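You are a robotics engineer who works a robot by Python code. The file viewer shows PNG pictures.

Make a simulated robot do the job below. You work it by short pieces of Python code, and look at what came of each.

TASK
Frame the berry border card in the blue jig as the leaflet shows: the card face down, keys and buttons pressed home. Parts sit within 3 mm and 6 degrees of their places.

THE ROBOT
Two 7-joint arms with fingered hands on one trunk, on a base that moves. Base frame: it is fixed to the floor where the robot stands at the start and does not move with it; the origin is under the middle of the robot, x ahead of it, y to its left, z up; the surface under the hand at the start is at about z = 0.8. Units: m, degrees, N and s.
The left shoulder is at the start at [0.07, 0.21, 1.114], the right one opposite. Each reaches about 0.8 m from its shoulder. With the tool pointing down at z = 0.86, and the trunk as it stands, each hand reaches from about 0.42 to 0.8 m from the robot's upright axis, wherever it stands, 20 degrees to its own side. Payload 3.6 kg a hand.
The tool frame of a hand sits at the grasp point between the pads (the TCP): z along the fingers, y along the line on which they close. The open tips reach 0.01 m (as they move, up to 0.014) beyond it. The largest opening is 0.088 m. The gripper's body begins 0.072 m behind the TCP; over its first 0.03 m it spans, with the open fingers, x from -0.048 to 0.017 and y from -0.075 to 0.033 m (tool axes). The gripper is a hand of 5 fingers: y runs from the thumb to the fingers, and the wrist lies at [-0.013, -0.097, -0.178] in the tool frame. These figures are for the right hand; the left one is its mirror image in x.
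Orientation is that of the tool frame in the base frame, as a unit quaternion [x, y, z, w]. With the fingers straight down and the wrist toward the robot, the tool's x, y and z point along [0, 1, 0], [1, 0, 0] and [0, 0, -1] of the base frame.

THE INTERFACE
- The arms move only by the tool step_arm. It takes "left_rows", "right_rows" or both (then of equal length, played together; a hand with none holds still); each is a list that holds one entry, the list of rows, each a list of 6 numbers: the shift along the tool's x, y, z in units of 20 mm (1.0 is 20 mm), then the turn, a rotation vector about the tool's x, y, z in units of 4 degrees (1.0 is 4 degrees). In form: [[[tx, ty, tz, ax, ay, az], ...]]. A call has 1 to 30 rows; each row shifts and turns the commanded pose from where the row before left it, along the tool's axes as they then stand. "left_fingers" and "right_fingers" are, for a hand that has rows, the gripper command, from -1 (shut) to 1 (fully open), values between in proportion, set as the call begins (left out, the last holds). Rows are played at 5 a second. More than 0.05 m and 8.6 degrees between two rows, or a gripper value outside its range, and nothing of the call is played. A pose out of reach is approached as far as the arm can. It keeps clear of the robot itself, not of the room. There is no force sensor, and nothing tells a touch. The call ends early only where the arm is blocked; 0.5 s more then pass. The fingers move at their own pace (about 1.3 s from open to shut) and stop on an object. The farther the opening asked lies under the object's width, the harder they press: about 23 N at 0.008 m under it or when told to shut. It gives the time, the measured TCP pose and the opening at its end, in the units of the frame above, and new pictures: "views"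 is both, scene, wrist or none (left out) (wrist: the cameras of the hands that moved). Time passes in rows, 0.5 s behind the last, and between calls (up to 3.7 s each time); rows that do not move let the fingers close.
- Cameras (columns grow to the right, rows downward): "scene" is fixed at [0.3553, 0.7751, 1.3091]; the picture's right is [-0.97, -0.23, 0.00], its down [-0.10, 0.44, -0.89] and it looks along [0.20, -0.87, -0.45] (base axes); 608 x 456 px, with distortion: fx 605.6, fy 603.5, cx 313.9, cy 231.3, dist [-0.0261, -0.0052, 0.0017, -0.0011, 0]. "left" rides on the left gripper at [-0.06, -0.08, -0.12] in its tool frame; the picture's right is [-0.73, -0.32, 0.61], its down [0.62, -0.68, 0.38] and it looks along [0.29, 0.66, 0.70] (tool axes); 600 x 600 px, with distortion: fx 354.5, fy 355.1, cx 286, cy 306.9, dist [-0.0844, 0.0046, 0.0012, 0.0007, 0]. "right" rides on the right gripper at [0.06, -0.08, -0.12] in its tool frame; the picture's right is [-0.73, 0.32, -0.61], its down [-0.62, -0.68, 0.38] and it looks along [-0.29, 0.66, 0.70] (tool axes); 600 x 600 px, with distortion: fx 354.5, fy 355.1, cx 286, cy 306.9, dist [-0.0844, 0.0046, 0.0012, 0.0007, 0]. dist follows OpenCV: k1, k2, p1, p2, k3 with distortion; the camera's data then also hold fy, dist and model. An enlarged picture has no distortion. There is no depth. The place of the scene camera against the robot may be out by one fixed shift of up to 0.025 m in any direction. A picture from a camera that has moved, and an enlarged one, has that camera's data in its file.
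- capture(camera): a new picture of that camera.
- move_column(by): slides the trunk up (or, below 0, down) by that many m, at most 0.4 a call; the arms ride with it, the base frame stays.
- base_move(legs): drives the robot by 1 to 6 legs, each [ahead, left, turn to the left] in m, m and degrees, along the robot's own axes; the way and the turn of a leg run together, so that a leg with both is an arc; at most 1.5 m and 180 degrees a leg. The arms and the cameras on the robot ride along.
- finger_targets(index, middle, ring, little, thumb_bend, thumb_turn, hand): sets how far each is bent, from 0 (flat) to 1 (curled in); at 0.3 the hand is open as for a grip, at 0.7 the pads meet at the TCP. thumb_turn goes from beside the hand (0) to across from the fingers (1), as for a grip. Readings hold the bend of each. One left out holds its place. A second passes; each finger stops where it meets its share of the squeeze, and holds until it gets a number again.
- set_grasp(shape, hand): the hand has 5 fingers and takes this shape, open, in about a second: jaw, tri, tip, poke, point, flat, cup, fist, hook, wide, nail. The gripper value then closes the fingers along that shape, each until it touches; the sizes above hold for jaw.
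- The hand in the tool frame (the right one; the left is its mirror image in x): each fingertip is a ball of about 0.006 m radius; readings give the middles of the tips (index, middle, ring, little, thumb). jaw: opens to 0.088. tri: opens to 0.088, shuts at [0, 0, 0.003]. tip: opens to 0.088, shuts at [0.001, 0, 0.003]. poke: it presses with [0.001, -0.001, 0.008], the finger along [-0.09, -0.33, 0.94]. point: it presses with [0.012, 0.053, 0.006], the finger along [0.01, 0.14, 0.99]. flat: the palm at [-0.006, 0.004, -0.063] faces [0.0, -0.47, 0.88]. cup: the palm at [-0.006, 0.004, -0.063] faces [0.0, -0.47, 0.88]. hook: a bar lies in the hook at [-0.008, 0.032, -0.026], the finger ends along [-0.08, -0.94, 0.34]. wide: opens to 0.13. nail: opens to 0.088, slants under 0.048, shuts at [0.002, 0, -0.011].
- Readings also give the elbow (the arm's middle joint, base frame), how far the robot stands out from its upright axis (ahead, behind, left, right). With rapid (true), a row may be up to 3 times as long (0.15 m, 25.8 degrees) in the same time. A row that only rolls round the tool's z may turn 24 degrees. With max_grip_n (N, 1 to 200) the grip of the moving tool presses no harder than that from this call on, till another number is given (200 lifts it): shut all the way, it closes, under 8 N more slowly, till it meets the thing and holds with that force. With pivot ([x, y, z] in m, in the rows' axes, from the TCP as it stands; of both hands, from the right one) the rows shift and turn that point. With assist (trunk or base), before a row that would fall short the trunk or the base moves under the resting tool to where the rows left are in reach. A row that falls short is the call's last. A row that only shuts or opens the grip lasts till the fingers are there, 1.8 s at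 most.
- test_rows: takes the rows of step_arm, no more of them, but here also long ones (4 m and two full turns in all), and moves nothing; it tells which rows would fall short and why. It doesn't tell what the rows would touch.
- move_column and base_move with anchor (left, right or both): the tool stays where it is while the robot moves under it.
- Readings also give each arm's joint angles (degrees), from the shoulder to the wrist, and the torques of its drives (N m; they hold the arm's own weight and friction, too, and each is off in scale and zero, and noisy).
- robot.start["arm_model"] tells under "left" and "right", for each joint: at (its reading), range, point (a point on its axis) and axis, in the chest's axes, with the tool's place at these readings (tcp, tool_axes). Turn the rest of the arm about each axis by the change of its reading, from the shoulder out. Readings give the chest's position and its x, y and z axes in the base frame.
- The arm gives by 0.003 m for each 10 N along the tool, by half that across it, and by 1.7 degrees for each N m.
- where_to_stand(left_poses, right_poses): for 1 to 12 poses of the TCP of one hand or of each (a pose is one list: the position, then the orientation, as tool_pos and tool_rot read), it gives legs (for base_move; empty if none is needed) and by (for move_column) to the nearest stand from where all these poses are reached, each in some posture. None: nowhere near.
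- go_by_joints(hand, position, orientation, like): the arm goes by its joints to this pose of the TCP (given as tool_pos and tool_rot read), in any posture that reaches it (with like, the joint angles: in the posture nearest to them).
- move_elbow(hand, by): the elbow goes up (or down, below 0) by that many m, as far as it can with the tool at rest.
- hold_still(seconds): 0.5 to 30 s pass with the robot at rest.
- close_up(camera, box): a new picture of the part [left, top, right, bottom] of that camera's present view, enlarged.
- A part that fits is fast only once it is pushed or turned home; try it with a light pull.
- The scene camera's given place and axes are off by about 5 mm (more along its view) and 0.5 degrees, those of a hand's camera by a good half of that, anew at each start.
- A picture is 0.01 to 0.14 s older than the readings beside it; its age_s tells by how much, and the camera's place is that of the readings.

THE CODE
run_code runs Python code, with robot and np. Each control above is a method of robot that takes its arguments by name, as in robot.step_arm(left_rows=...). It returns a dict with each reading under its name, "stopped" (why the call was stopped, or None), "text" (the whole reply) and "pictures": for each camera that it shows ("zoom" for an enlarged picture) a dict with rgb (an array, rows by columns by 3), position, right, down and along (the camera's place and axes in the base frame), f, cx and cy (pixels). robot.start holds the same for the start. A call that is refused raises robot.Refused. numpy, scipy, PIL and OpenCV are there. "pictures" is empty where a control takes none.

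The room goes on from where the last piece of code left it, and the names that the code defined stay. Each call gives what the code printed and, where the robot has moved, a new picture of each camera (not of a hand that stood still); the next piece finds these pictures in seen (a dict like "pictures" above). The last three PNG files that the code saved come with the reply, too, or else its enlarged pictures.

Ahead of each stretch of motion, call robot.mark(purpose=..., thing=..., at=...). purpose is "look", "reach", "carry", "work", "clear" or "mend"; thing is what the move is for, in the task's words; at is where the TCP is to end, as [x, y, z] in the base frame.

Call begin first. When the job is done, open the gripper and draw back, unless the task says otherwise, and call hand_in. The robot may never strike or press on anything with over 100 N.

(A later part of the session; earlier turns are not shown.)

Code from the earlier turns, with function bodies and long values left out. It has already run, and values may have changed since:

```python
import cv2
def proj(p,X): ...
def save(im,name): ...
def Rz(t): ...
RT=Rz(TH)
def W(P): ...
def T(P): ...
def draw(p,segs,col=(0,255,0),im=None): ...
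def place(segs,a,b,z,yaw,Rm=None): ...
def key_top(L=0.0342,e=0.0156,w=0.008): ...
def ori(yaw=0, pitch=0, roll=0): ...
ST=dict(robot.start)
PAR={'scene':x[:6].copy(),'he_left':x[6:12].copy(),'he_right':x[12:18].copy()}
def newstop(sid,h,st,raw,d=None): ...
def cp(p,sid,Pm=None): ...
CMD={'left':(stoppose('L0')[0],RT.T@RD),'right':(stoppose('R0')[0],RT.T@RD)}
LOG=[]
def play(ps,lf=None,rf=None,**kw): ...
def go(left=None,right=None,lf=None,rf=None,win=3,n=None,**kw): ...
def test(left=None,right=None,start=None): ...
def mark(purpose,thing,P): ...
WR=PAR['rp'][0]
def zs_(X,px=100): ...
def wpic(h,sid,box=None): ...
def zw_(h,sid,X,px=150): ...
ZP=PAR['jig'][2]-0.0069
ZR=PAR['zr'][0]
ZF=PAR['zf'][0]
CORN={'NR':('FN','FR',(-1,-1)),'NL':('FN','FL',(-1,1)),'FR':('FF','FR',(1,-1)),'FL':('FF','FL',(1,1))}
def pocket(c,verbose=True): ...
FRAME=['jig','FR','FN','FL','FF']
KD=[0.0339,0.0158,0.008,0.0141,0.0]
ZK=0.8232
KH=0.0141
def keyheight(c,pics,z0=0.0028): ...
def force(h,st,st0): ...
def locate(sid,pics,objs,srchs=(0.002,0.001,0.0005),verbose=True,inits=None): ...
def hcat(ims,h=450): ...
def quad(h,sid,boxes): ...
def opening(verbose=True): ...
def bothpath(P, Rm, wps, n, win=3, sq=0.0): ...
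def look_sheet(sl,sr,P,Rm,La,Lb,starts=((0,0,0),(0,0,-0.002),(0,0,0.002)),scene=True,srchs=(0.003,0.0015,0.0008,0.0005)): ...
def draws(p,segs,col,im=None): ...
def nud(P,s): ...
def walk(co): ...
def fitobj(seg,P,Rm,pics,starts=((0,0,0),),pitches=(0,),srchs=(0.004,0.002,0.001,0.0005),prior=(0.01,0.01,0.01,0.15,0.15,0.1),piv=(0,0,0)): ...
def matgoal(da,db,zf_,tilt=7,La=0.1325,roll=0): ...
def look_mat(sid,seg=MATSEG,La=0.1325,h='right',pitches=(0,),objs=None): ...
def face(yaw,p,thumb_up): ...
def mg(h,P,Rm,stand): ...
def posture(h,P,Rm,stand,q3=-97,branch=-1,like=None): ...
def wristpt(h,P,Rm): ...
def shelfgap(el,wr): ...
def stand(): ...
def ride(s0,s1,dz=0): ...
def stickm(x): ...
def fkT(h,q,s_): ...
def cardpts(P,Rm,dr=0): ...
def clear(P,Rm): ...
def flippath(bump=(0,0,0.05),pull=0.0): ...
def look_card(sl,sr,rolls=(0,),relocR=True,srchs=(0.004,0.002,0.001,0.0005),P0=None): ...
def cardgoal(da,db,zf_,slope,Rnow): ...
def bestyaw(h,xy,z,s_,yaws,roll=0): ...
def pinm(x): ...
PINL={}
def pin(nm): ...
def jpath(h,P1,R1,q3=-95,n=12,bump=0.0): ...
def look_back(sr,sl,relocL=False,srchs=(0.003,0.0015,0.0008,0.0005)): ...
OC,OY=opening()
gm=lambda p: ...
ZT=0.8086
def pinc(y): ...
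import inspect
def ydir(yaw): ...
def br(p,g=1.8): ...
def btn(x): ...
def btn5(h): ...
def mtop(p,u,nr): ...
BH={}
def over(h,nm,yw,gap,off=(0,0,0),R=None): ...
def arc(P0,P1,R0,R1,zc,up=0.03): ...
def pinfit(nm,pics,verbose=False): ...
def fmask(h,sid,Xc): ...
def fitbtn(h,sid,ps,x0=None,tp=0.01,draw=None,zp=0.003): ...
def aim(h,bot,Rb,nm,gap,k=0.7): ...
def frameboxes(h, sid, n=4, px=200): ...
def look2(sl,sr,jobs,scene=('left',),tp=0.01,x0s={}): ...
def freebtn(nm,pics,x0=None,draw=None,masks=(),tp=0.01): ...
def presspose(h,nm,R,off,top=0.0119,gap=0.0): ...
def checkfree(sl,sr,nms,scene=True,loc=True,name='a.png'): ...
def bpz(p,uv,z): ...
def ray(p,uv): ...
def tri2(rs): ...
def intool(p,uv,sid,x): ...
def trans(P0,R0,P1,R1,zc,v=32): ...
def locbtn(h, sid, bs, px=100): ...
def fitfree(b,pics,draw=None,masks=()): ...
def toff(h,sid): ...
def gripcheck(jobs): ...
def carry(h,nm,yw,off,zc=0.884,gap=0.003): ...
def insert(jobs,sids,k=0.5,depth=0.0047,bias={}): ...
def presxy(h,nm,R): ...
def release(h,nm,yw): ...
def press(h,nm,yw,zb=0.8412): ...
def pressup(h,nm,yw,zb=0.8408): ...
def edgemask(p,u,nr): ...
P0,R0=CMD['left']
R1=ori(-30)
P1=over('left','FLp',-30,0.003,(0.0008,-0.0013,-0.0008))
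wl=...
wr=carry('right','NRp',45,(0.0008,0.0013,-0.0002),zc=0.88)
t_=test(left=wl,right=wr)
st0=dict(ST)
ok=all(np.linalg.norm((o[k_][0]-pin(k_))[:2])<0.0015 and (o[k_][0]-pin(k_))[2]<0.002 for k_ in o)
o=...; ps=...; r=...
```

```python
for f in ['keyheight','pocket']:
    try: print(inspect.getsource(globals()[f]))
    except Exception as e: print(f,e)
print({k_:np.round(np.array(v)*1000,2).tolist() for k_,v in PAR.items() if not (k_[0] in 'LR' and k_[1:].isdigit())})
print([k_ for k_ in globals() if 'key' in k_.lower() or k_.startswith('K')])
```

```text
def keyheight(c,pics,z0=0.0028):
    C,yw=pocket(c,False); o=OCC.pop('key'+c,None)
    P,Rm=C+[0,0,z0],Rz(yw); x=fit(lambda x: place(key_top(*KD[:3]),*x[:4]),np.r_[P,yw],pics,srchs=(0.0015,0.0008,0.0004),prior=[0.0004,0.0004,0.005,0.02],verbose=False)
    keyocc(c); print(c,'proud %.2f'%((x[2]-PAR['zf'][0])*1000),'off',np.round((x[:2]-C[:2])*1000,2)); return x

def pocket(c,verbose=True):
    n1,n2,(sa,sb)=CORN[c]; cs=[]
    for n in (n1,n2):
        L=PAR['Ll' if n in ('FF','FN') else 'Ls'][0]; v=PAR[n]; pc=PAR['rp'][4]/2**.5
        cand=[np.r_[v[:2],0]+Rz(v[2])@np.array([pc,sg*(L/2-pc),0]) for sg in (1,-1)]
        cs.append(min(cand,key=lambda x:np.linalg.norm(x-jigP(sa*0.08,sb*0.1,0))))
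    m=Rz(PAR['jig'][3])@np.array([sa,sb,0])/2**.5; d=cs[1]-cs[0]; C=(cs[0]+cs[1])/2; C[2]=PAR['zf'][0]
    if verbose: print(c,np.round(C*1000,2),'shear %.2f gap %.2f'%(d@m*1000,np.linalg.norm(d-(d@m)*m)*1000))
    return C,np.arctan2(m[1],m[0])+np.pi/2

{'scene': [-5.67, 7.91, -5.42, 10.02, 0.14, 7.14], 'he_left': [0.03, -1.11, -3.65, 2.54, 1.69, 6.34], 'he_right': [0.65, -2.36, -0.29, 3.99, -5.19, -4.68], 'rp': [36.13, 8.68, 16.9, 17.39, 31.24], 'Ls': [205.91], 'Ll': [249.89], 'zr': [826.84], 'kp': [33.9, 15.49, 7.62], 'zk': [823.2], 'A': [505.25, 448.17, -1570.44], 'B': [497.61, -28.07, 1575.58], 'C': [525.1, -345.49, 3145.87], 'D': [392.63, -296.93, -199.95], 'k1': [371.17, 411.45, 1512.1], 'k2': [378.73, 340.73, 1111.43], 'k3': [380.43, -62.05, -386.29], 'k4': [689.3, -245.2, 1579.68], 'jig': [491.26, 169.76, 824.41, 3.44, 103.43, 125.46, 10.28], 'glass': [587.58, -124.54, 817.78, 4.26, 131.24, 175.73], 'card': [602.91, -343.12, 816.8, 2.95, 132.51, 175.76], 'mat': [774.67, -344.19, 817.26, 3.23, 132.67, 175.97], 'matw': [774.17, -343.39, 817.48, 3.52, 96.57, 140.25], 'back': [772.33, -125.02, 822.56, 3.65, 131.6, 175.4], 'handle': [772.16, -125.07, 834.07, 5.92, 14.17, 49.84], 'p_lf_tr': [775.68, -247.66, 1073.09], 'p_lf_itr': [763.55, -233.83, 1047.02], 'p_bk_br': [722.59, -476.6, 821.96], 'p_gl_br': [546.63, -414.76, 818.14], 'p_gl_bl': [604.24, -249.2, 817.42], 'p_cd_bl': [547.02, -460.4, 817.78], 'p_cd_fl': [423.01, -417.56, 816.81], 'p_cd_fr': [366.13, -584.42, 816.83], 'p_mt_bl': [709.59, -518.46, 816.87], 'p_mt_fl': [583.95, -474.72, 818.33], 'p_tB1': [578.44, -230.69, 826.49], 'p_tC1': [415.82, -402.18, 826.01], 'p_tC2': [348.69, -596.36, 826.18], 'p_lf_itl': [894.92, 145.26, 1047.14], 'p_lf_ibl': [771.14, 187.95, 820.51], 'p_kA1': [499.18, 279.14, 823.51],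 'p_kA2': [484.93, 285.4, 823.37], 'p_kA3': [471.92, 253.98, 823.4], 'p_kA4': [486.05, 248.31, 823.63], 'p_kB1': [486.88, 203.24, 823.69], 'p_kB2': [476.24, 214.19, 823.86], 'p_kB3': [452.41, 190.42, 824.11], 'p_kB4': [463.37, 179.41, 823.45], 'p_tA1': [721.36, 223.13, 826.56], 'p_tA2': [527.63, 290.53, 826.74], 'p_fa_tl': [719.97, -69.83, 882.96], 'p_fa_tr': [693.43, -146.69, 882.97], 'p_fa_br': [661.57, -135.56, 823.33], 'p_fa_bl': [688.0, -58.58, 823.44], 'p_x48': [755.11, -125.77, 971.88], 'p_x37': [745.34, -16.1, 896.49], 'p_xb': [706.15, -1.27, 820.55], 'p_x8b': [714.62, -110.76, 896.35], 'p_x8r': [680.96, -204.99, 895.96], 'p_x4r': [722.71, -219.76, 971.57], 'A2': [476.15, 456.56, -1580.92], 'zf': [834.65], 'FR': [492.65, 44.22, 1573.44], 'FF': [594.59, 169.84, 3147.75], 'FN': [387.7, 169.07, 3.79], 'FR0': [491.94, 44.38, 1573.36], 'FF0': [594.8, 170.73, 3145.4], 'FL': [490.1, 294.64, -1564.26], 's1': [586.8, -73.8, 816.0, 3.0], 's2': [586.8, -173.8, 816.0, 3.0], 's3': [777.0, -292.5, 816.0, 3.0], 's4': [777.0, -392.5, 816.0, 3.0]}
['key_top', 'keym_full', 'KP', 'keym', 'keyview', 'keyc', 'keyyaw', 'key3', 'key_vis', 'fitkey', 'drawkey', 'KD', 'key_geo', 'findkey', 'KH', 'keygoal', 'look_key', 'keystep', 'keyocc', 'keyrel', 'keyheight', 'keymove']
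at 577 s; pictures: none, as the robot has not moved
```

```python
print(len(LOG)); print(LOG[-1][1].keys())
prev={}
for i,(c,s) in enumerate(LOG):
    out=[]
    for h in ('left','right'):
        if h not in c or h+'_tool_pos' not in s: continue
        P=T(s[h+'_tool_pos']); moved=(h not in prev) or np.linalg.norm(prev[h]-c[h][0])>1e-6
        prev[h]=c[h][0]
        if abs(abs(P[0]-OC[0])-0.085)<0.02 and abs(abs(P[1]-OC[1])-0.108)<0.02 and P[2]<0.87:
            out.append('%s%s cmd %s d %s w %.1f'%(h[0],'*' if moved else ' ',np.round(c[h][0]*1000,1),np.round((P-c[h][0])*1000,1),s[h+'_opening']*1000 if h+'_opening' in s else -1))
    if out: print(i,round(s.get('time',0),1),' | '.join(out))
```

```text
210
dict_keys(['stopped', 'text', 'clock', 'left_tool_pos', 'left_tool_rot', 'left_width', 'left_shape', 'left_bend', 'left_fingertips', 'left_joint angles', 'left_joint torques', 'left_elbow', 'right_tool_pos', 'right_tool_rot', 'right_width', 'right_shape', 'right_bend', 'right_fingertips', 'right_joint angles', 'right_joint torques', 'right_elbow', "left joints allow a turn about the tool's z of", "right joints allow a turn about the tool's z of", 'trunk travel left (down, up)', 'robot x, y, heading', 'stands out', 'chest position', 'chest axes'])
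41 0 l* cmd [412.8 269.5 850.1] d [ 0.5  0.1 -0.7] w -1.0
42 0 l* cmd [412.  269.8 848.2] d [-0.4  0.5  1.6] w -1.0
43 0 l* cmd [411.6 269.9 843.8] d [-0.7 -0.6  1.4] w -1.0
44 0 l* cmd [411.6 269.9 843. ] d [-0.8 -0.6  2.2] w -1.0
45 0 l  cmd [411.6 269.9 843. ] d [-1.3 -0.4  2.1] w -1.0
46 0 r* cmd [412.4  65.5 851.2] d [ 1.9 -1.2  0.4] w -1.0
47 0 r* cmd [409.7  66.1 848.7] d [0.3 0.9 0.5] w -1.0
48 0 r* cmd [410.4  65.  847.5] d [-0.4  0.9 -0.6] w -1.0
49 0 r* cmd [410.8  64.9 844.1] d [-0.2  1.1  0.6] w -1.0
50 0 r* cmd [410.8  64.9 843.3] d [-0.   1.1  1.4] w -1.0
51 0 r  cmd [410.8  64.9 843.3] d [0.  0.9 0.9] w -1.0
52 0 l* cmd [574.2  65.8 852.4] d [-1.9  0.3 -0.6] w -1.0
53 0 l* cmd [575.7  65.9 850.6] d [-2.2  0.9  0.7] w -1.0
54 0 l* cmd [575.8  66.1 845.3] d [-1.4  0.2  0.3] w -1.0
55 0 l* cmd [575.1  64.6 845.1] d [-1.   1.4  0.3] w -1.0
56 0 l  cmd [575.1  64.6 845.1] d [-1.1  0.5  0.8] w -1.0
57 0 l* cmd [574.4  66.7 860.6] d [-0.8 -1.3 -1.1] w -1.0
58 0 l* cmd [571.7  70.4 838.4] d [-0.2 -0.2  7. ] w -1.0
59 0 l* cmd [571.7  70.4 834.4] d [-0.   0.4 11.1] w -1.0
60 0 l* cmd [573.   66.6 860.6] d [-1.1  0.   0.5] w -1.0
61 0 l* cmd [573.   66.6 852.6] d [0.5 0.7 1.1] w -1.0
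62 0 l* cmd [574.4  66.6 830.6] d [-0.6 -0.8  0.2] w -1.0
63 0 l  cmd [574.4  66.6 830.6] d [-0.5 -1.   0.5] w -1.0
64 0 l* cmd [574.4  66.6 834.6] d [-0.8 -0.4 -0.1] w -1.0
65 0 l* cmd [574.4  66.6 838.6] d [ 0.5  0.5 -0.3] w -1.0
66 0 l* cmd [574.4  66.6 851.6] d [-1.7 -0.7 -0.2] w -1.0
67 0 l* cmd [574.4  66.6 846.1] d [-0.  -0.1  1. ] w -1.0
68 0 l* cmd [575.   66.  842.8] d [-0.4 -0.6  0.3] w -1.0
69 0 l* cmd [576.1  66.4 838.4] d [-1.1  0.8  2.3] w -1.0
70 0 l* cmd [576.1  66.4 824.5] d [-0.3 -0.3  6.3] w -1.0
71 0 l* cmd [576.1  66.4 835.5] d [-0.3  1.   0.7] w -1.0
72 0 l* cmd [576.1  66.4 836.5] d [-0.2  0.6  1.4] w -1.0
73 0 l  cmd [576.1  66.4 836.5] d [-0.2  0.6  1.4] w -1.0
74 0 l* cmd [575.1  68.2 817.9] d [ 1.5 -1.9 11.9] w -1.0
75 0 l* cmd [574.4  66.6 837.1] d [ 0.9  0.  -0.8] w -1.0
76 0 l  cmd [574.4  66.6 837.1] d [ 0.8  0.2 -1. ] w -1.0
77 0 l* cmd [574.9  66.9 830.6] d [-0.8  0.7  0.9] w -1.0
78 0 l  cmd [574.9  66.9 830.6] d [-0.7  1.1  0.9] w -1.0
79 0 l* cmd [574.9  66.9 835.1] d [-2.  -0.1  1. ] w -1.0
80 0 l* cmd [575.8  66.8 831.2] d [-0.3  1.4  0.4] w -1.0
81 0 l  cmd [575.8  66.8 831.2] d [-0.1  1.4  0. ] w -1.0
82 0 l* cmd [575.2  67.2 838.5] d [-1.   0.8  0.6] w -1.0
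83 0 l* cmd [574.   68.  836.5] d [-1.1  0.7 -0.2] w -1.0
84 0 l* cmd [574.   68.  810.5] d [ 0.3 -1.1 19.8] w -1.0
85 0 l* cmd [574.2  66.8 837. ] d [-1.8 -1.2  1.3] w -1.0
86 0 l  cmd [574.2  66.8 837. ] d [-1.7 -1.2  1.1] w -1.0
87 0 l* cmd [574.5  66.5 830.8] d [-0.5  0.1 -0.1] w -1.0
88 0 l  cmd [574.5  66.5 830.8] d [1.  1.4 0.6] w -1.0
89 0 l* cmd [574.5  66.5 833.3] d [0.2 0.4 1.2] w -1.0
90 0 l* cmd [575.   66.5 846.5] d [-0.1 -0.   0.8] w -1.0
91 0 l* cmd [574.8  65.8 844. ] d [-0.4 -0.3 -0.1] w -1.0
92 0 l* cmd [574.2  66.  838.9] d [ 0.6  1.  -0.5] w -1.0
93 0 l* cmd [574.2  66.  836.9] d [-0.8  0.5  0.5] w -1.0
94 0 l  cmd [574.2  66.  836.9] d [-0.8  0.9  0.3] w -1.0
95 0 l* cmd [574.   68.  837.2] d [-0.3  0.5  0.6] w -1.0
96 0 l* cmd [574.  68. 814.] d [ 0.4 -0.1 17. ] w -1.0
97 0 l* cmd [411.7  67.4 840. ] d [-0.7  1.  -0.8] w -1.0
98 0 l* cmd [411.7  67.4 815. ] d [ 2.2 -1.4 16.8] w -1.0
99 0 l* cmd [410.4 273.3 840. ] d [-0.7  1.6  0.3] w -1.0
100 0 l* cmd [410.7 272.7 815.5] d [ 1.9 -0.7 15. ] w -1.0
101 0 r* cmd [569.8 271.2 854.9] d [-0.9 -0.1 -1. ] w -1.0
102 0 r* cmd [570.3 271.4 851.6] d [-1.   0.3 -1.4] w -1.0
103 0 r* cmd [572.2 272.  849.6] d [ 0.6 -0.3 -2.5] w -1.0
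104 0 r* cmd [570.6 270.4 848.3] d [-1.  -0.3 -1.7] w -1.0
105 0 r* cmd [571.4 271.3 845.7] d [-0.9  0.   0.6] w -1.0
106 0 r* cmd [571.4 271.3 847.2] d [-1.7 -0.8 -0.1] w -1.0
107 0 r* cmd [571.4 271.3 872.2] d [-1.7  0.6 -2.8] w -1.0
108 0 l* cmd [572.3 273.  841. ] d [ 0.6 -0.3 -2.1] w -1.0
109 0 l* cmd [571.8 272.5 814.5] d [ 0.1 -1.  16.8] w -1.0
110 0 l* cmd [571.8 272.5 846. ] d [-0.4 -0.6  0.4] w -1.0
111 0 l  cmd [571.8 272.5 846. ] d [-0.5 -0.8  0.6] w -1.0
112 0 l* cmd [572.1 273.  830.8] d [ 0.7 -0.2 -0.1] w -1.0
113 0 l  cmd [572.1 273.  830.8] d [ 0.7 -0.4 -0.1] w -1.0
114 0 l* cmd [572.1 273.  833.3] d [ 0.5 -0.7  0.3] w -1.0
115 0 l  cmd [572.1 273.  833.3] d [ 0.4 -0.7  0.3] w -1.0
116 0 l* cmd [571.1 274.  830.9] d [ 0.2  0.7 -1.5] w -1.0
117 0 l  cmd [571.1 274.  830.9] d [ 0.4  0.9 -1.7] w -1.0
118 0 l* cmd [571.1 274.  833.1] d [ 0.3 -0.2 -0.9] w -1.0
119 0 l* cmd [571.1 274.  835.3] d [-0.7  0.4 -0.5] w -1.0
120 0 l* cmd [571.1 274.  846.4] d [ 0.2  0.4 -1.7] w -1.0
121 0 l* cmd [571.  273.4 839. ] d [ 0.3 -0.   0.5] w -1.0
122 0 l  cmd [571.  273.4 839. ] d [0.2 0.1 0.3] w -1.0
123 0 l* cmd [571.8 272.5 838.5] d [-0.7  0.3 -1.1] w -1.0
124 0 l* cmd [571.8 272.5 815. ] d [ 0.7 -0.5 16.8] w -1.0
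125 0 l* cmd [571.8 272.5 855. ] d [-1.  -0.1 -1.7] w -1.0
at 577 s; pictures: none, as the robot has not moved
```

```python
print(KH,ZK,ZP,ZF,ZR,WR,ZT)
import linecache
ks=[k_ for k_ in linecache.cache if k_.startswith('code')]; print(len(ks),ks[:3],ks[-3:])
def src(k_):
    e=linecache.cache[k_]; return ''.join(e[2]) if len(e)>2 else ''
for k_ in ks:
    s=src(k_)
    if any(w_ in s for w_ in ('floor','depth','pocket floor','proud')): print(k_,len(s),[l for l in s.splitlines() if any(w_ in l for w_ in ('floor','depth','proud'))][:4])
```

```text
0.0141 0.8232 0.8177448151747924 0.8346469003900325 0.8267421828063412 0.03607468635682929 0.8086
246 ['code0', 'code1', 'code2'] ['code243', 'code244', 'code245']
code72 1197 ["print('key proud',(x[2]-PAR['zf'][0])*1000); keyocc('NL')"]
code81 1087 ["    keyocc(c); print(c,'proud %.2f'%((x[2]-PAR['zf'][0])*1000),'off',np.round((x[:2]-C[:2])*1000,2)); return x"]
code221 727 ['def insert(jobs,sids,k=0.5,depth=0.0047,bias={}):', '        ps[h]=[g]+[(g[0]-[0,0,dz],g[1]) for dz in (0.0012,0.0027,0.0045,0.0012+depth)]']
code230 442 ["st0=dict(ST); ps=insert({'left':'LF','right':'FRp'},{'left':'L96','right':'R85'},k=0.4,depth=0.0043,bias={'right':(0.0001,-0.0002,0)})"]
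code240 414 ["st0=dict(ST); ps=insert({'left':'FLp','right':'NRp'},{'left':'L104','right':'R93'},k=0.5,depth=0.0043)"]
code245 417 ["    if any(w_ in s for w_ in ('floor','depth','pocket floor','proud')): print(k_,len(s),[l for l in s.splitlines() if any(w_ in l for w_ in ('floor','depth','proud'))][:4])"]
at 577 s; pictures: none, as the robot has not moved
```

```python
def leafpt(b_,t): return np.array([0.6636+0.5*t,b_,0.8132+0.866*t])
def rectify(p,b0,b1,t0,t1,res=12000):
    Wd=int((b0-b1)*res); H=int((t1-t0)*res); bb,tt=np.meshgrid(np.linspace(b0,b1,Wd),np.linspace(t1,t0,H))
    X=np.stack([0.6636+0.5*tt,bb,0.8132+0.866*tt],-1).reshape(-1,3); uv=proj(p,W(X)).reshape(H,Wd,2).astype(np.float32)
    return cv2.remap(p['rgb'],uv[...,0],uv[...,1],cv2.INTER_CUBIC)
p8=wpic('left','L107',[130,25,245,140])
a_=np.clip(rectify(p8,0.125,0.035,0.095,0.175,10000)*1.9,0,255).astype(np.uint8)
pf=cp(robot.close_up(camera='scene',box=[115,225,195,285])['pictures']['zoom'],'scene')
b_=np.clip(rectify(pf,0.385,0.285,0.008,0.088,10000)*1.2,0,255).astype(np.uint8)
save(hcat([a_,b_],780),'a.png')
```

```text
at 577 s; pictures: a.png
```

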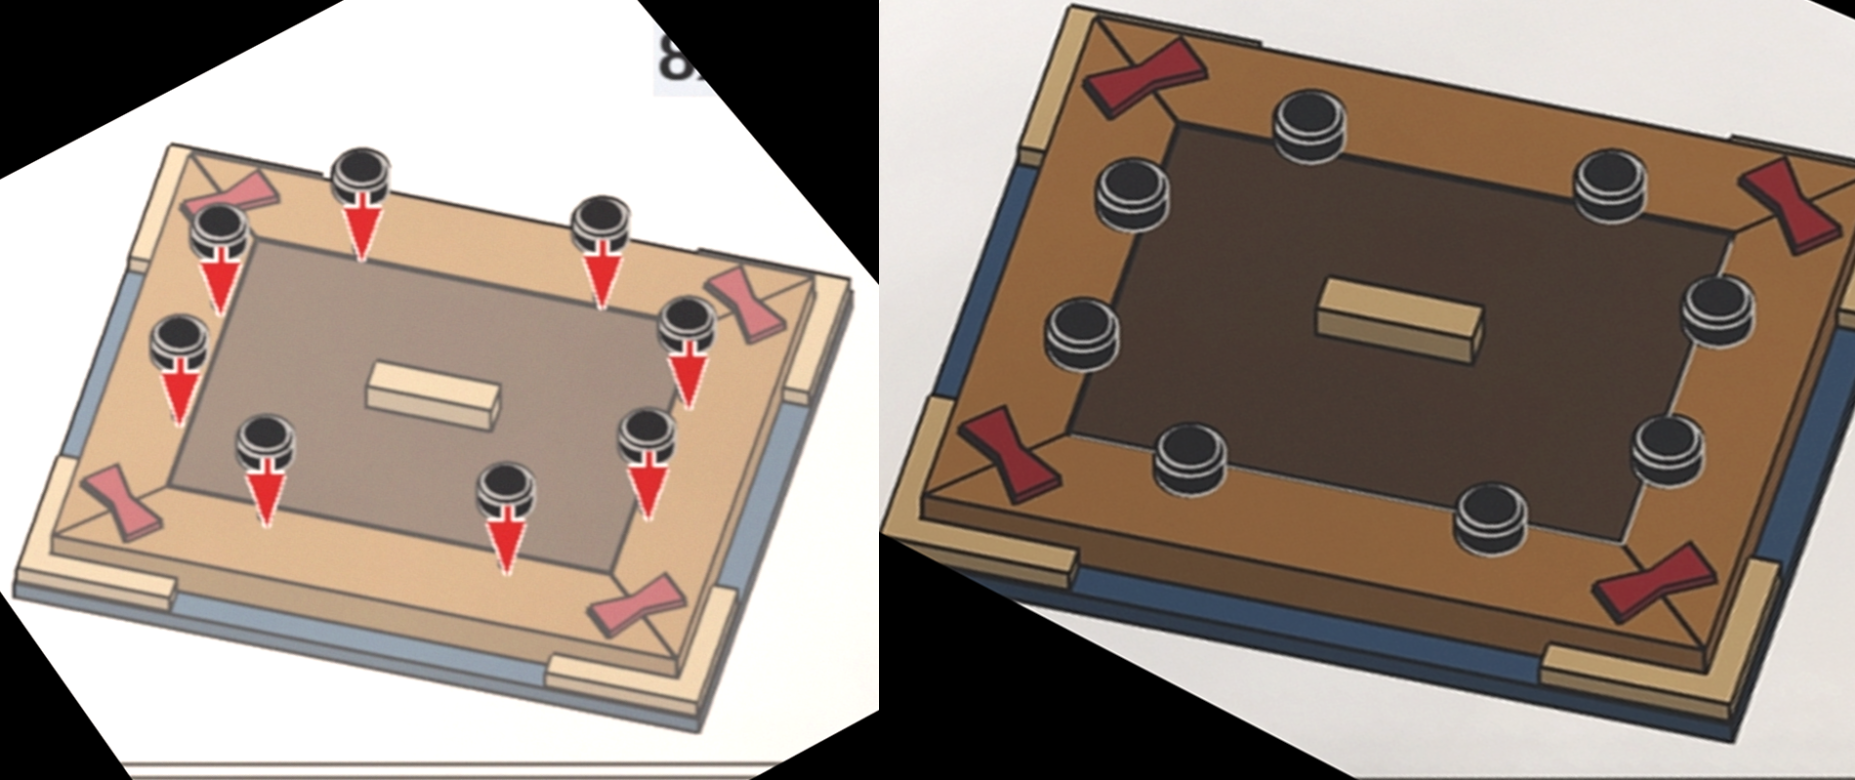

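```python
def l2(px,py,b0,t1,res=10000,k=800/780): return b0-px*k/res,t1-py*k/res
outs=[]
def crop(p,b_,t_,w=0.008,res=50000): return rectify(p,b_+w,b_-w,t_-w*0.75,t_+w*0.75,res)
for px,py in ((122,505),(637,605),(432,397)):
    b_,t_=l2(px,py,0.125,0.175); p=zw_('left','L107',leafpt(b_,t_),60); outs.append(cv2.resize(np.clip(crop(p,b_,t_)*1.6,0,255).astype(np.uint8),(600,450)))
outs2=[]
for px,py in ((1010-879,455),(1655-879,583),(1398-879,320)):
    b_,t_=l2(px,py,0.385,0.088); p=zs_(leafpt(b_,t_),48); outs2.append(cv2.resize(np.clip(crop(p,b_,t_,0.01,40000)*1.5,0,255).astype(np.uint8),(600,450)))
save(np.vstack([np.hstack(outs),np.hstack(outs2)]),'a.png')
```

```text
at 577 s; pictures: a.png
```

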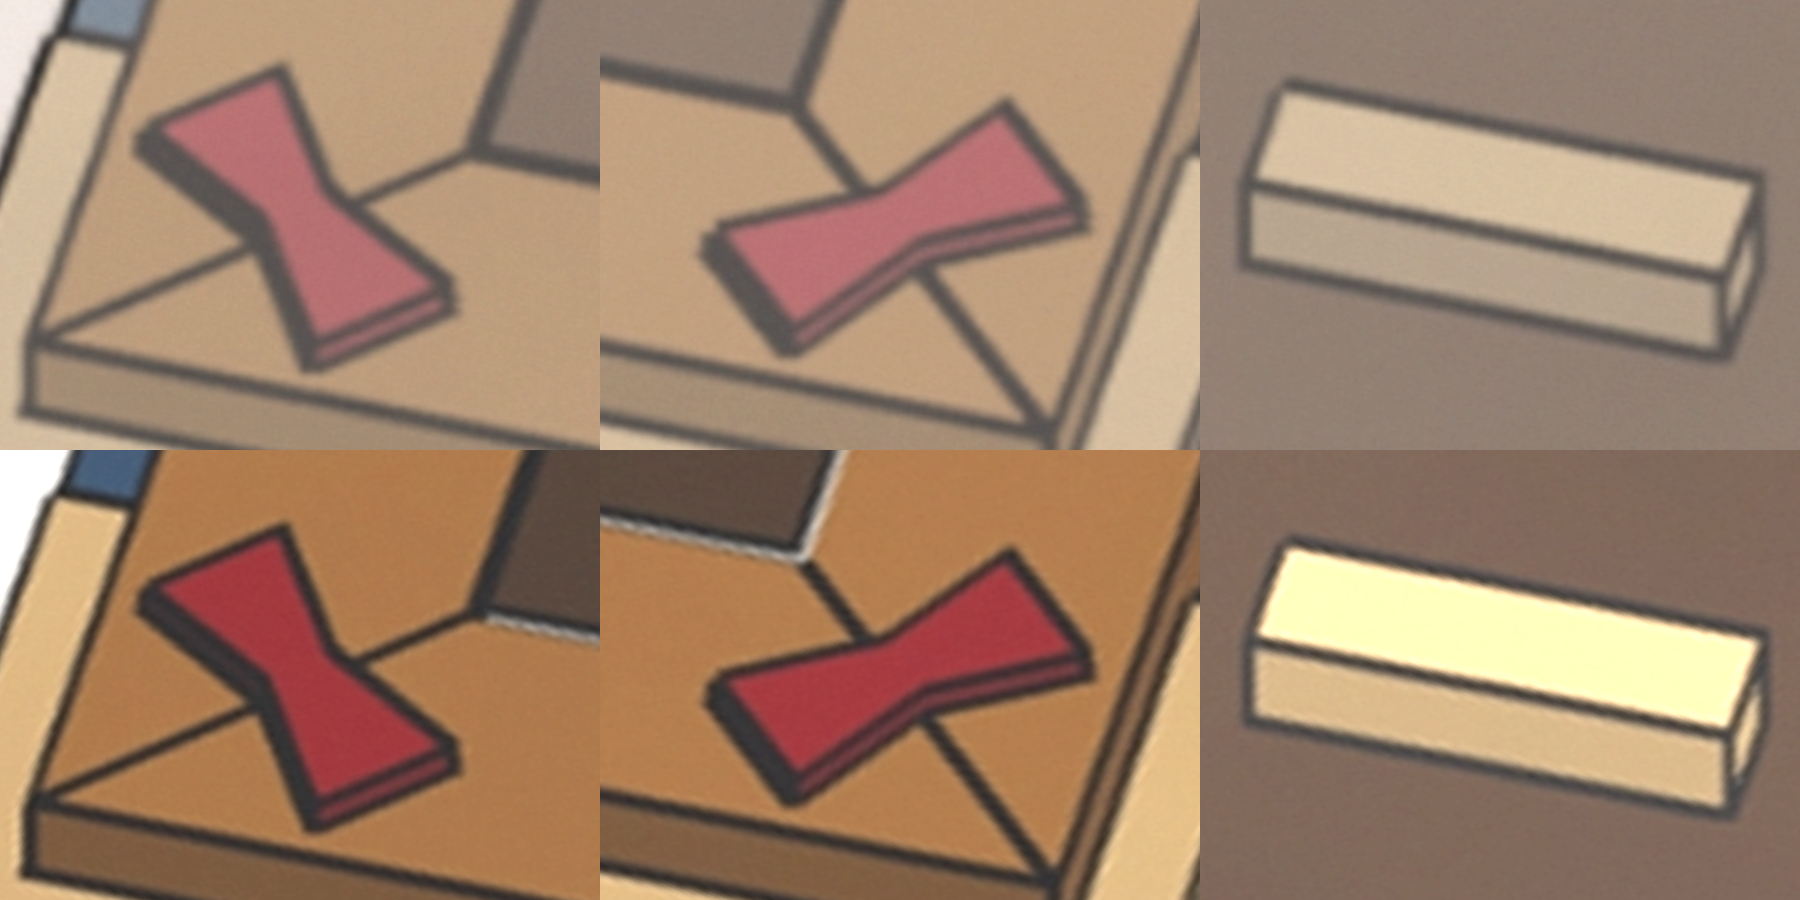

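```python
views={'FL':[('left','L107'),('scene',0),('right','R96')],'FR':[('left','L107'),('scene',0)],'NR':[('right','R96')],'NL':[('right','R96'),('scene',0)]}
ims=[]
for c,vs in views.items():
    C_=pocket(c,False)[0]+[0,0,0.002]; pk=[zs_(C_,50) if v=='scene' else zw_(v,s_,C_,110) for v,s_ in vs]
    x=keyheight(c,pk,0.0035)
    for p in pk: ims.append(cv2.resize(draw(dict(p,rgb=br(p,1.4)),place(key_top(*KD[:3]),*x[:4]),(0,255,0)),(450,450)))
save(np.vstack([np.hstack(ims[:4]),np.hstack(ims[4:8])]),'a.png')
```

```text
FL proud 3.02 off [-0.87  0.68]
FR proud 1.96 off [ 0.1  -1.45]
NR proud 2.92 off [-0.3  -0.15]
NL proud 2.77 off [ 0.2  -0.28]
at 577 s; pictures: a.png
```

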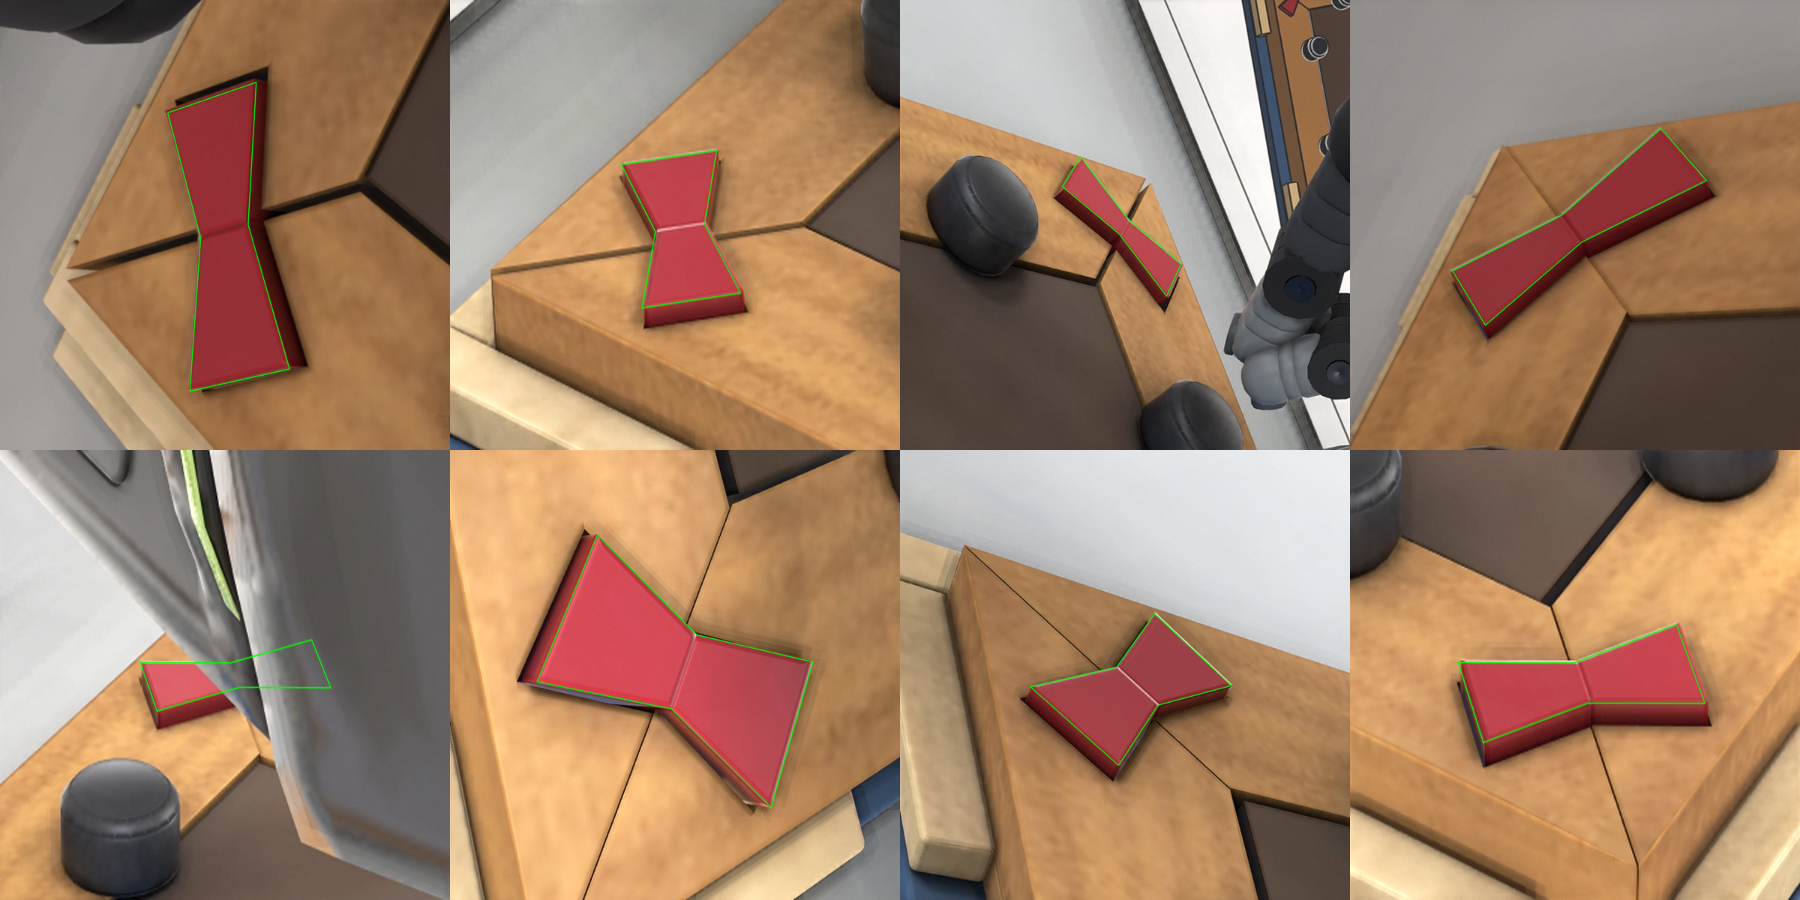

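```python
ims=[]
for nm_,c in (('zL','NL'),('zD','FL'),('zA','FL')):
    p=globals().get(nm_)
    if not isinstance(p,dict): print(nm_,'gone'); continue
    C_=pocket(c,False)[0]; u=proj(cp(p,'scene'),W(C_))[0]; print(nm_,p['sid'],p['f'],np.round(u))
    if not(50<u[0]<560 and 50<u[1]<410): continue
    q=zs_(C_+[0,0,0.002],50)
    def warp(p_):
        p_=cp(p_,'scene'); cam=cp(robot.start['pictures']['scene'],'scene'); r_=RT.T@np.array(cam['right']); d_=RT.T@np.array(cam['down'])
        gx,gy=np.meshgrid(np.linspace(-0.024,0.024,600),np.linspace(-0.018,0.018,450)); X=C_+gx.reshape(-1,1)*r_+gy.reshape(-1,1)*d_
        uv=proj(p_,W(X)).reshape(450,600,2).astype(np.float32); return np.clip(cv2.remap(p_['rgb'],uv[...,0],uv[...,1],cv2.INTER_CUBIC)*1.4,0,255).astype(np.uint8)
    A_,B_=warp(p),warp(q); ims.append(np.hstack([A_,B_,(A_//2+B_//2)]))
save(np.vstack(ims),'a.png')
```

```text
zL scene 9127.8 [313. 257.]
zD scene 6085.2 [308. 253.]
zA scene 4544.9 [-451. 1208.]
at 577 s; pictures: a.png
```

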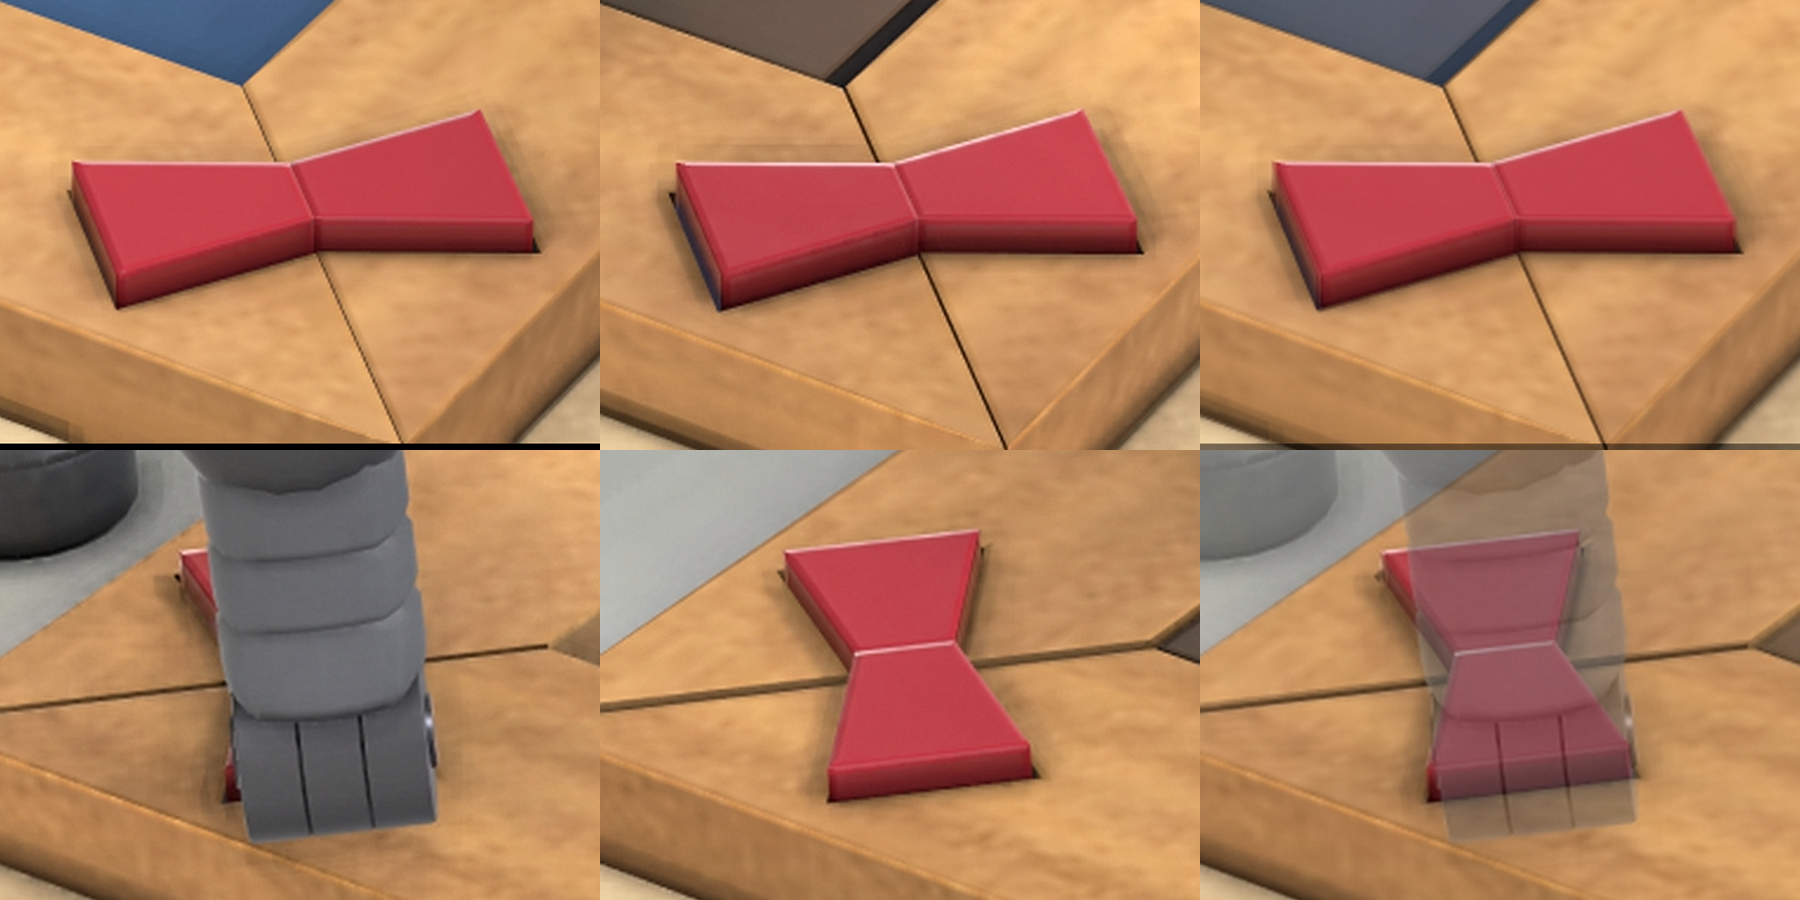

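```python
cL,cR=CMD['left'],CMD['right']
FLh=np.array([0.55,0.34,1.0]); FRh=np.array([0.45,0.0,0.98])
wl=[(cL[0]+[0,0.003,0.03],cL[1],16),(FLh,ori(-25),28)]; wr=[(cR[0]+[0,-0.003,0.03],cR[1],16),(FRh,ori(45),28)]
t_=test(left=wl,right=wr)
if 'every row is in reach' in t_['text']:
    mark('clear','the framed card',FLh)
    r=go(left=wl,right=wr,lf=0.088,rf=0.088,views='wrist',max_grip_n=200)
    newstop('L108','left',ST,r['pictures']['left']); newstop('R97','right',ST,r['pictures']['right'])
    save(br(zs_(np.r_[OC[:2],0.835],250),1.2),'a.png')
```

```text
every row is in reach
left fingertips at the last pose, as now bent (base frame): [[0.629, 0.133, 0.996], [0.639, 0.145, 0.996], [0.645, 0.158, 1.053], [0.651, 0.166, 1.057], [0.631, 0.141, 0.997]]
right fingertips at the last pose, as now bent (base frame): [[0.427, -0.141, 0.976], [0.43, -0.157, 0.977], [0.434, -0.169, 1.034], [0.437, -0.178, 1.038], [0.428, -0.148, 0.978]]
left cmd [ 550.  340. 1000.] d [ 1.7 -0.2 -1.6] dr [-0.4   0.1  -0.15] w 85.8 q [ 85  48 -80  85  88 -59  -3]
right cmd [450.   0. 980.] d [ 1.1  1.  -1.2] dr [0.1  0.45 0.03] w 87.8 q [ 101   55 -102  133   62  -59   56]
at 579 s; pictures: scene, right, left, a.png
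```

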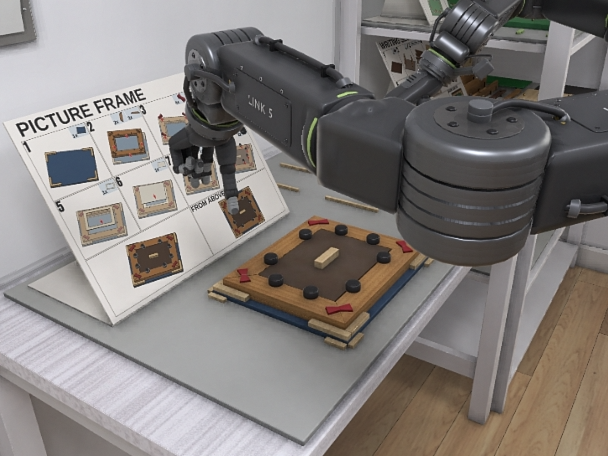

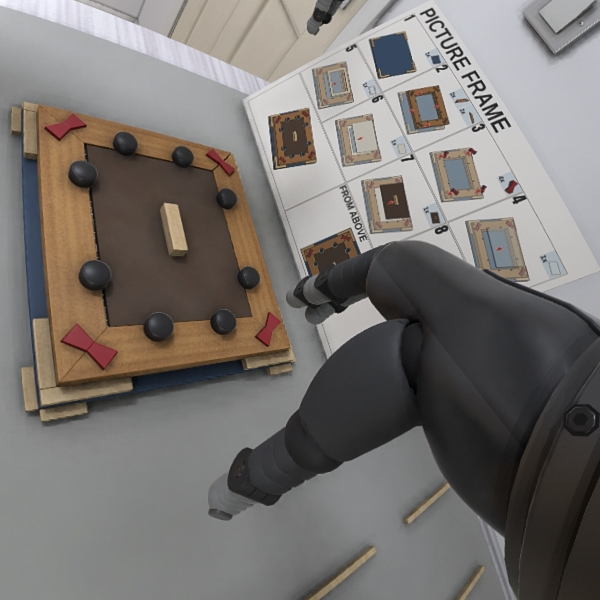

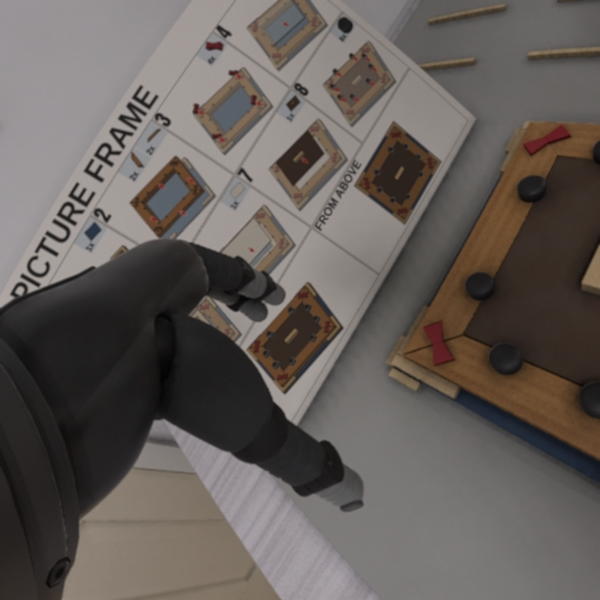

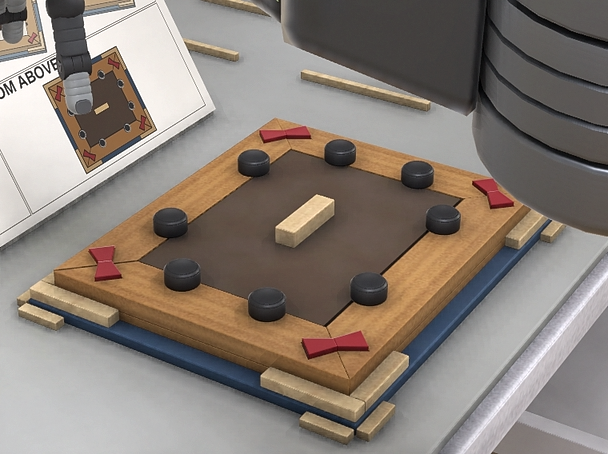

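```python
locate('R97',quad('right','R97',frameboxes('right','R97',4)),FRAME); locate('L108',quad('left','L108',frameboxes('left','L108',2)),FRAME)
ims=[]
for nm in PINL:
    X=pin(nm)+[0,0,0.006]; dd=[]; freebtn(nm,[zs_(X,50),zw_('right','R97',X,70)],draw=dd,tp=0.003); ims+= [cv2.resize(i,(300,225)) for i in dd[:1]]+[cv2.resize(dd[1],(225,225))]
for c in CORN:
    C_=pocket(c,False)[0]+[0,0,0.002]; keyheight(c,[zs_(C_,50),zw_('right','R97',C_,90)],0.003)
j=PAR['jig']
for n in FRAME[1:]:
    v=PAR[n]; print(n,'in jig',np.round(Rz(j[3]).T@np.r_[v[:2]-j[:2],0]*1000,2)[:2],'yaw',round(float((np.degrees(v[2]-j[3])+45)%90-45),2))
rows=[np.hstack(ims[i:i+6]) for i in (0,6)]+[np.hstack(ims[12:16]+[ims[0]*0,ims[1]*0])]
save(np.vstack(rows),'a.png'); save(br(wpic('right','R97',[0,90,330,420]),1.3),'b.png')
```

```text
R97 scores [209, 152, 174, 181] true-cmd [ 1.52  0.23 -1.27] [0.14 0.34 0.08] true-read [ 0.46 -0.76 -0.07]
L108 scores [140, 138, 135, 141] true-cmd [ 1.48  0.1  -2.54] [-0.55  0.09 -0.2 ] true-read [-0.25  0.25 -0.94]
sil [460.26 262.51 834.13   0.35  -1.69] n [71, 72] med 0.09 mm inl 0.93
LN bottom-pinbase [ 0.08 -0.42 -0.51] tilt [ 0.2 -1. ]
sil [520.24 262.81 834.12   1.46  -3.49] n [71, 72] med 0.09 mm inl 0.89
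LF bottom-pinbase [ 0.23 -0.46 -0.52] tilt [ 0.8 -2. ]
sil [562.69 216.73 834.23  -0.71  -1.67] n [67, 72] med 0.13 mm inl 0.73
FLp bottom-pinbase [ 0.   -0.75 -0.42] tilt [-0.4 -1. ]
sil [418.99 216.51 834.09  -0.25  -0.79] n [72, 72] med 0.09 mm inl 0.85
NLp bottom-pinbase [-0.06 -0.29 -0.55] tilt [-0.1 -0.5]
sil [461.66  75.84 833.96  -7.44   1.51] n [71, 72] med 0.10 mm inl 0.82
RN bottom-pinbase [ 0.11 -0.14 -0.67] tilt [-4.3  0.9]
sil [521.68  76.07 833.92  -8.3    2.18] n [68, 72] med 0.08 mm inl 0.76
RF bottom-pinbase [-0.02 -0.14 -0.71] tilt [-4.8  1.2]
sil [563.17 120.72 834.08   0.23  -7.25] n [72, 72] med 0.12 mm inl 0.72
FRp bottom-pinbase [ 0.29 -1.01 -0.55] tilt [ 0.1 -4.2]
sil [419.42 120.55 834.12   0.54  -0.31] n [72, 72] med 0.08 mm inl 0.92
NRp bottom-pinbase [-0.05 -0.51 -0.53] tilt [ 0.3 -0.2]
NR proud 2.64 off [-0.28 -0.35]
NL proud 2.83 off [ 0.   -0.44]
FR proud 2.27 off [ 0.07 -0.24]
FL proud 3.12 off [-1.08  0.55]
FR in jig [   0.96 -125.54] yaw -0.05
FN in jig [-103.56   -0.33] yaw 0.02
FL in jig [ -0.73 124.89] yaw 0.18
FF in jig [103.33  -0.28] yaw 0.16
at 579 s; pictures: a.png, b.png
```

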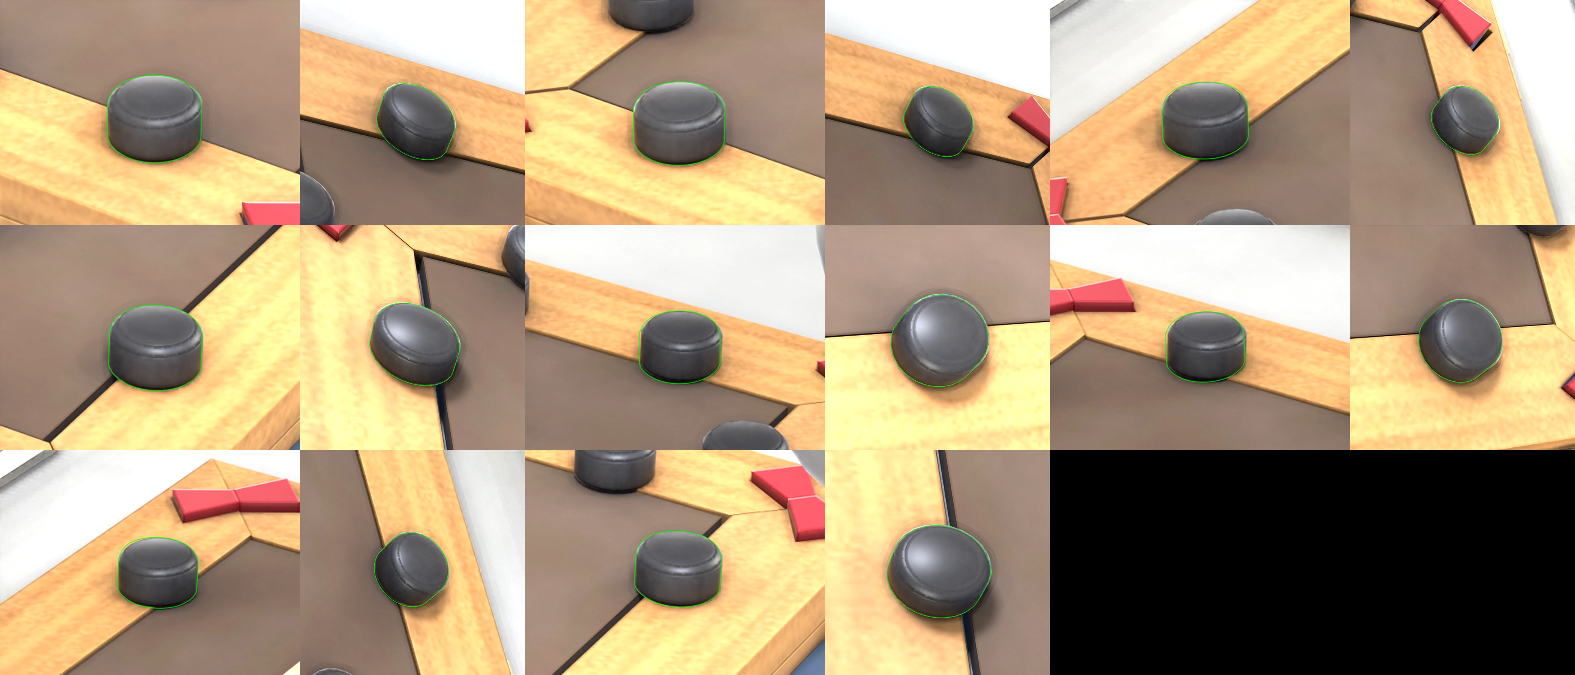

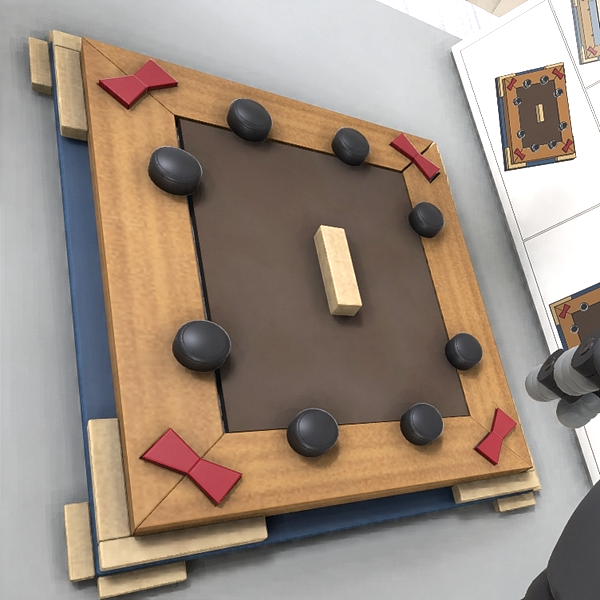

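Request:
hand_in()

```text
Handed in.
```

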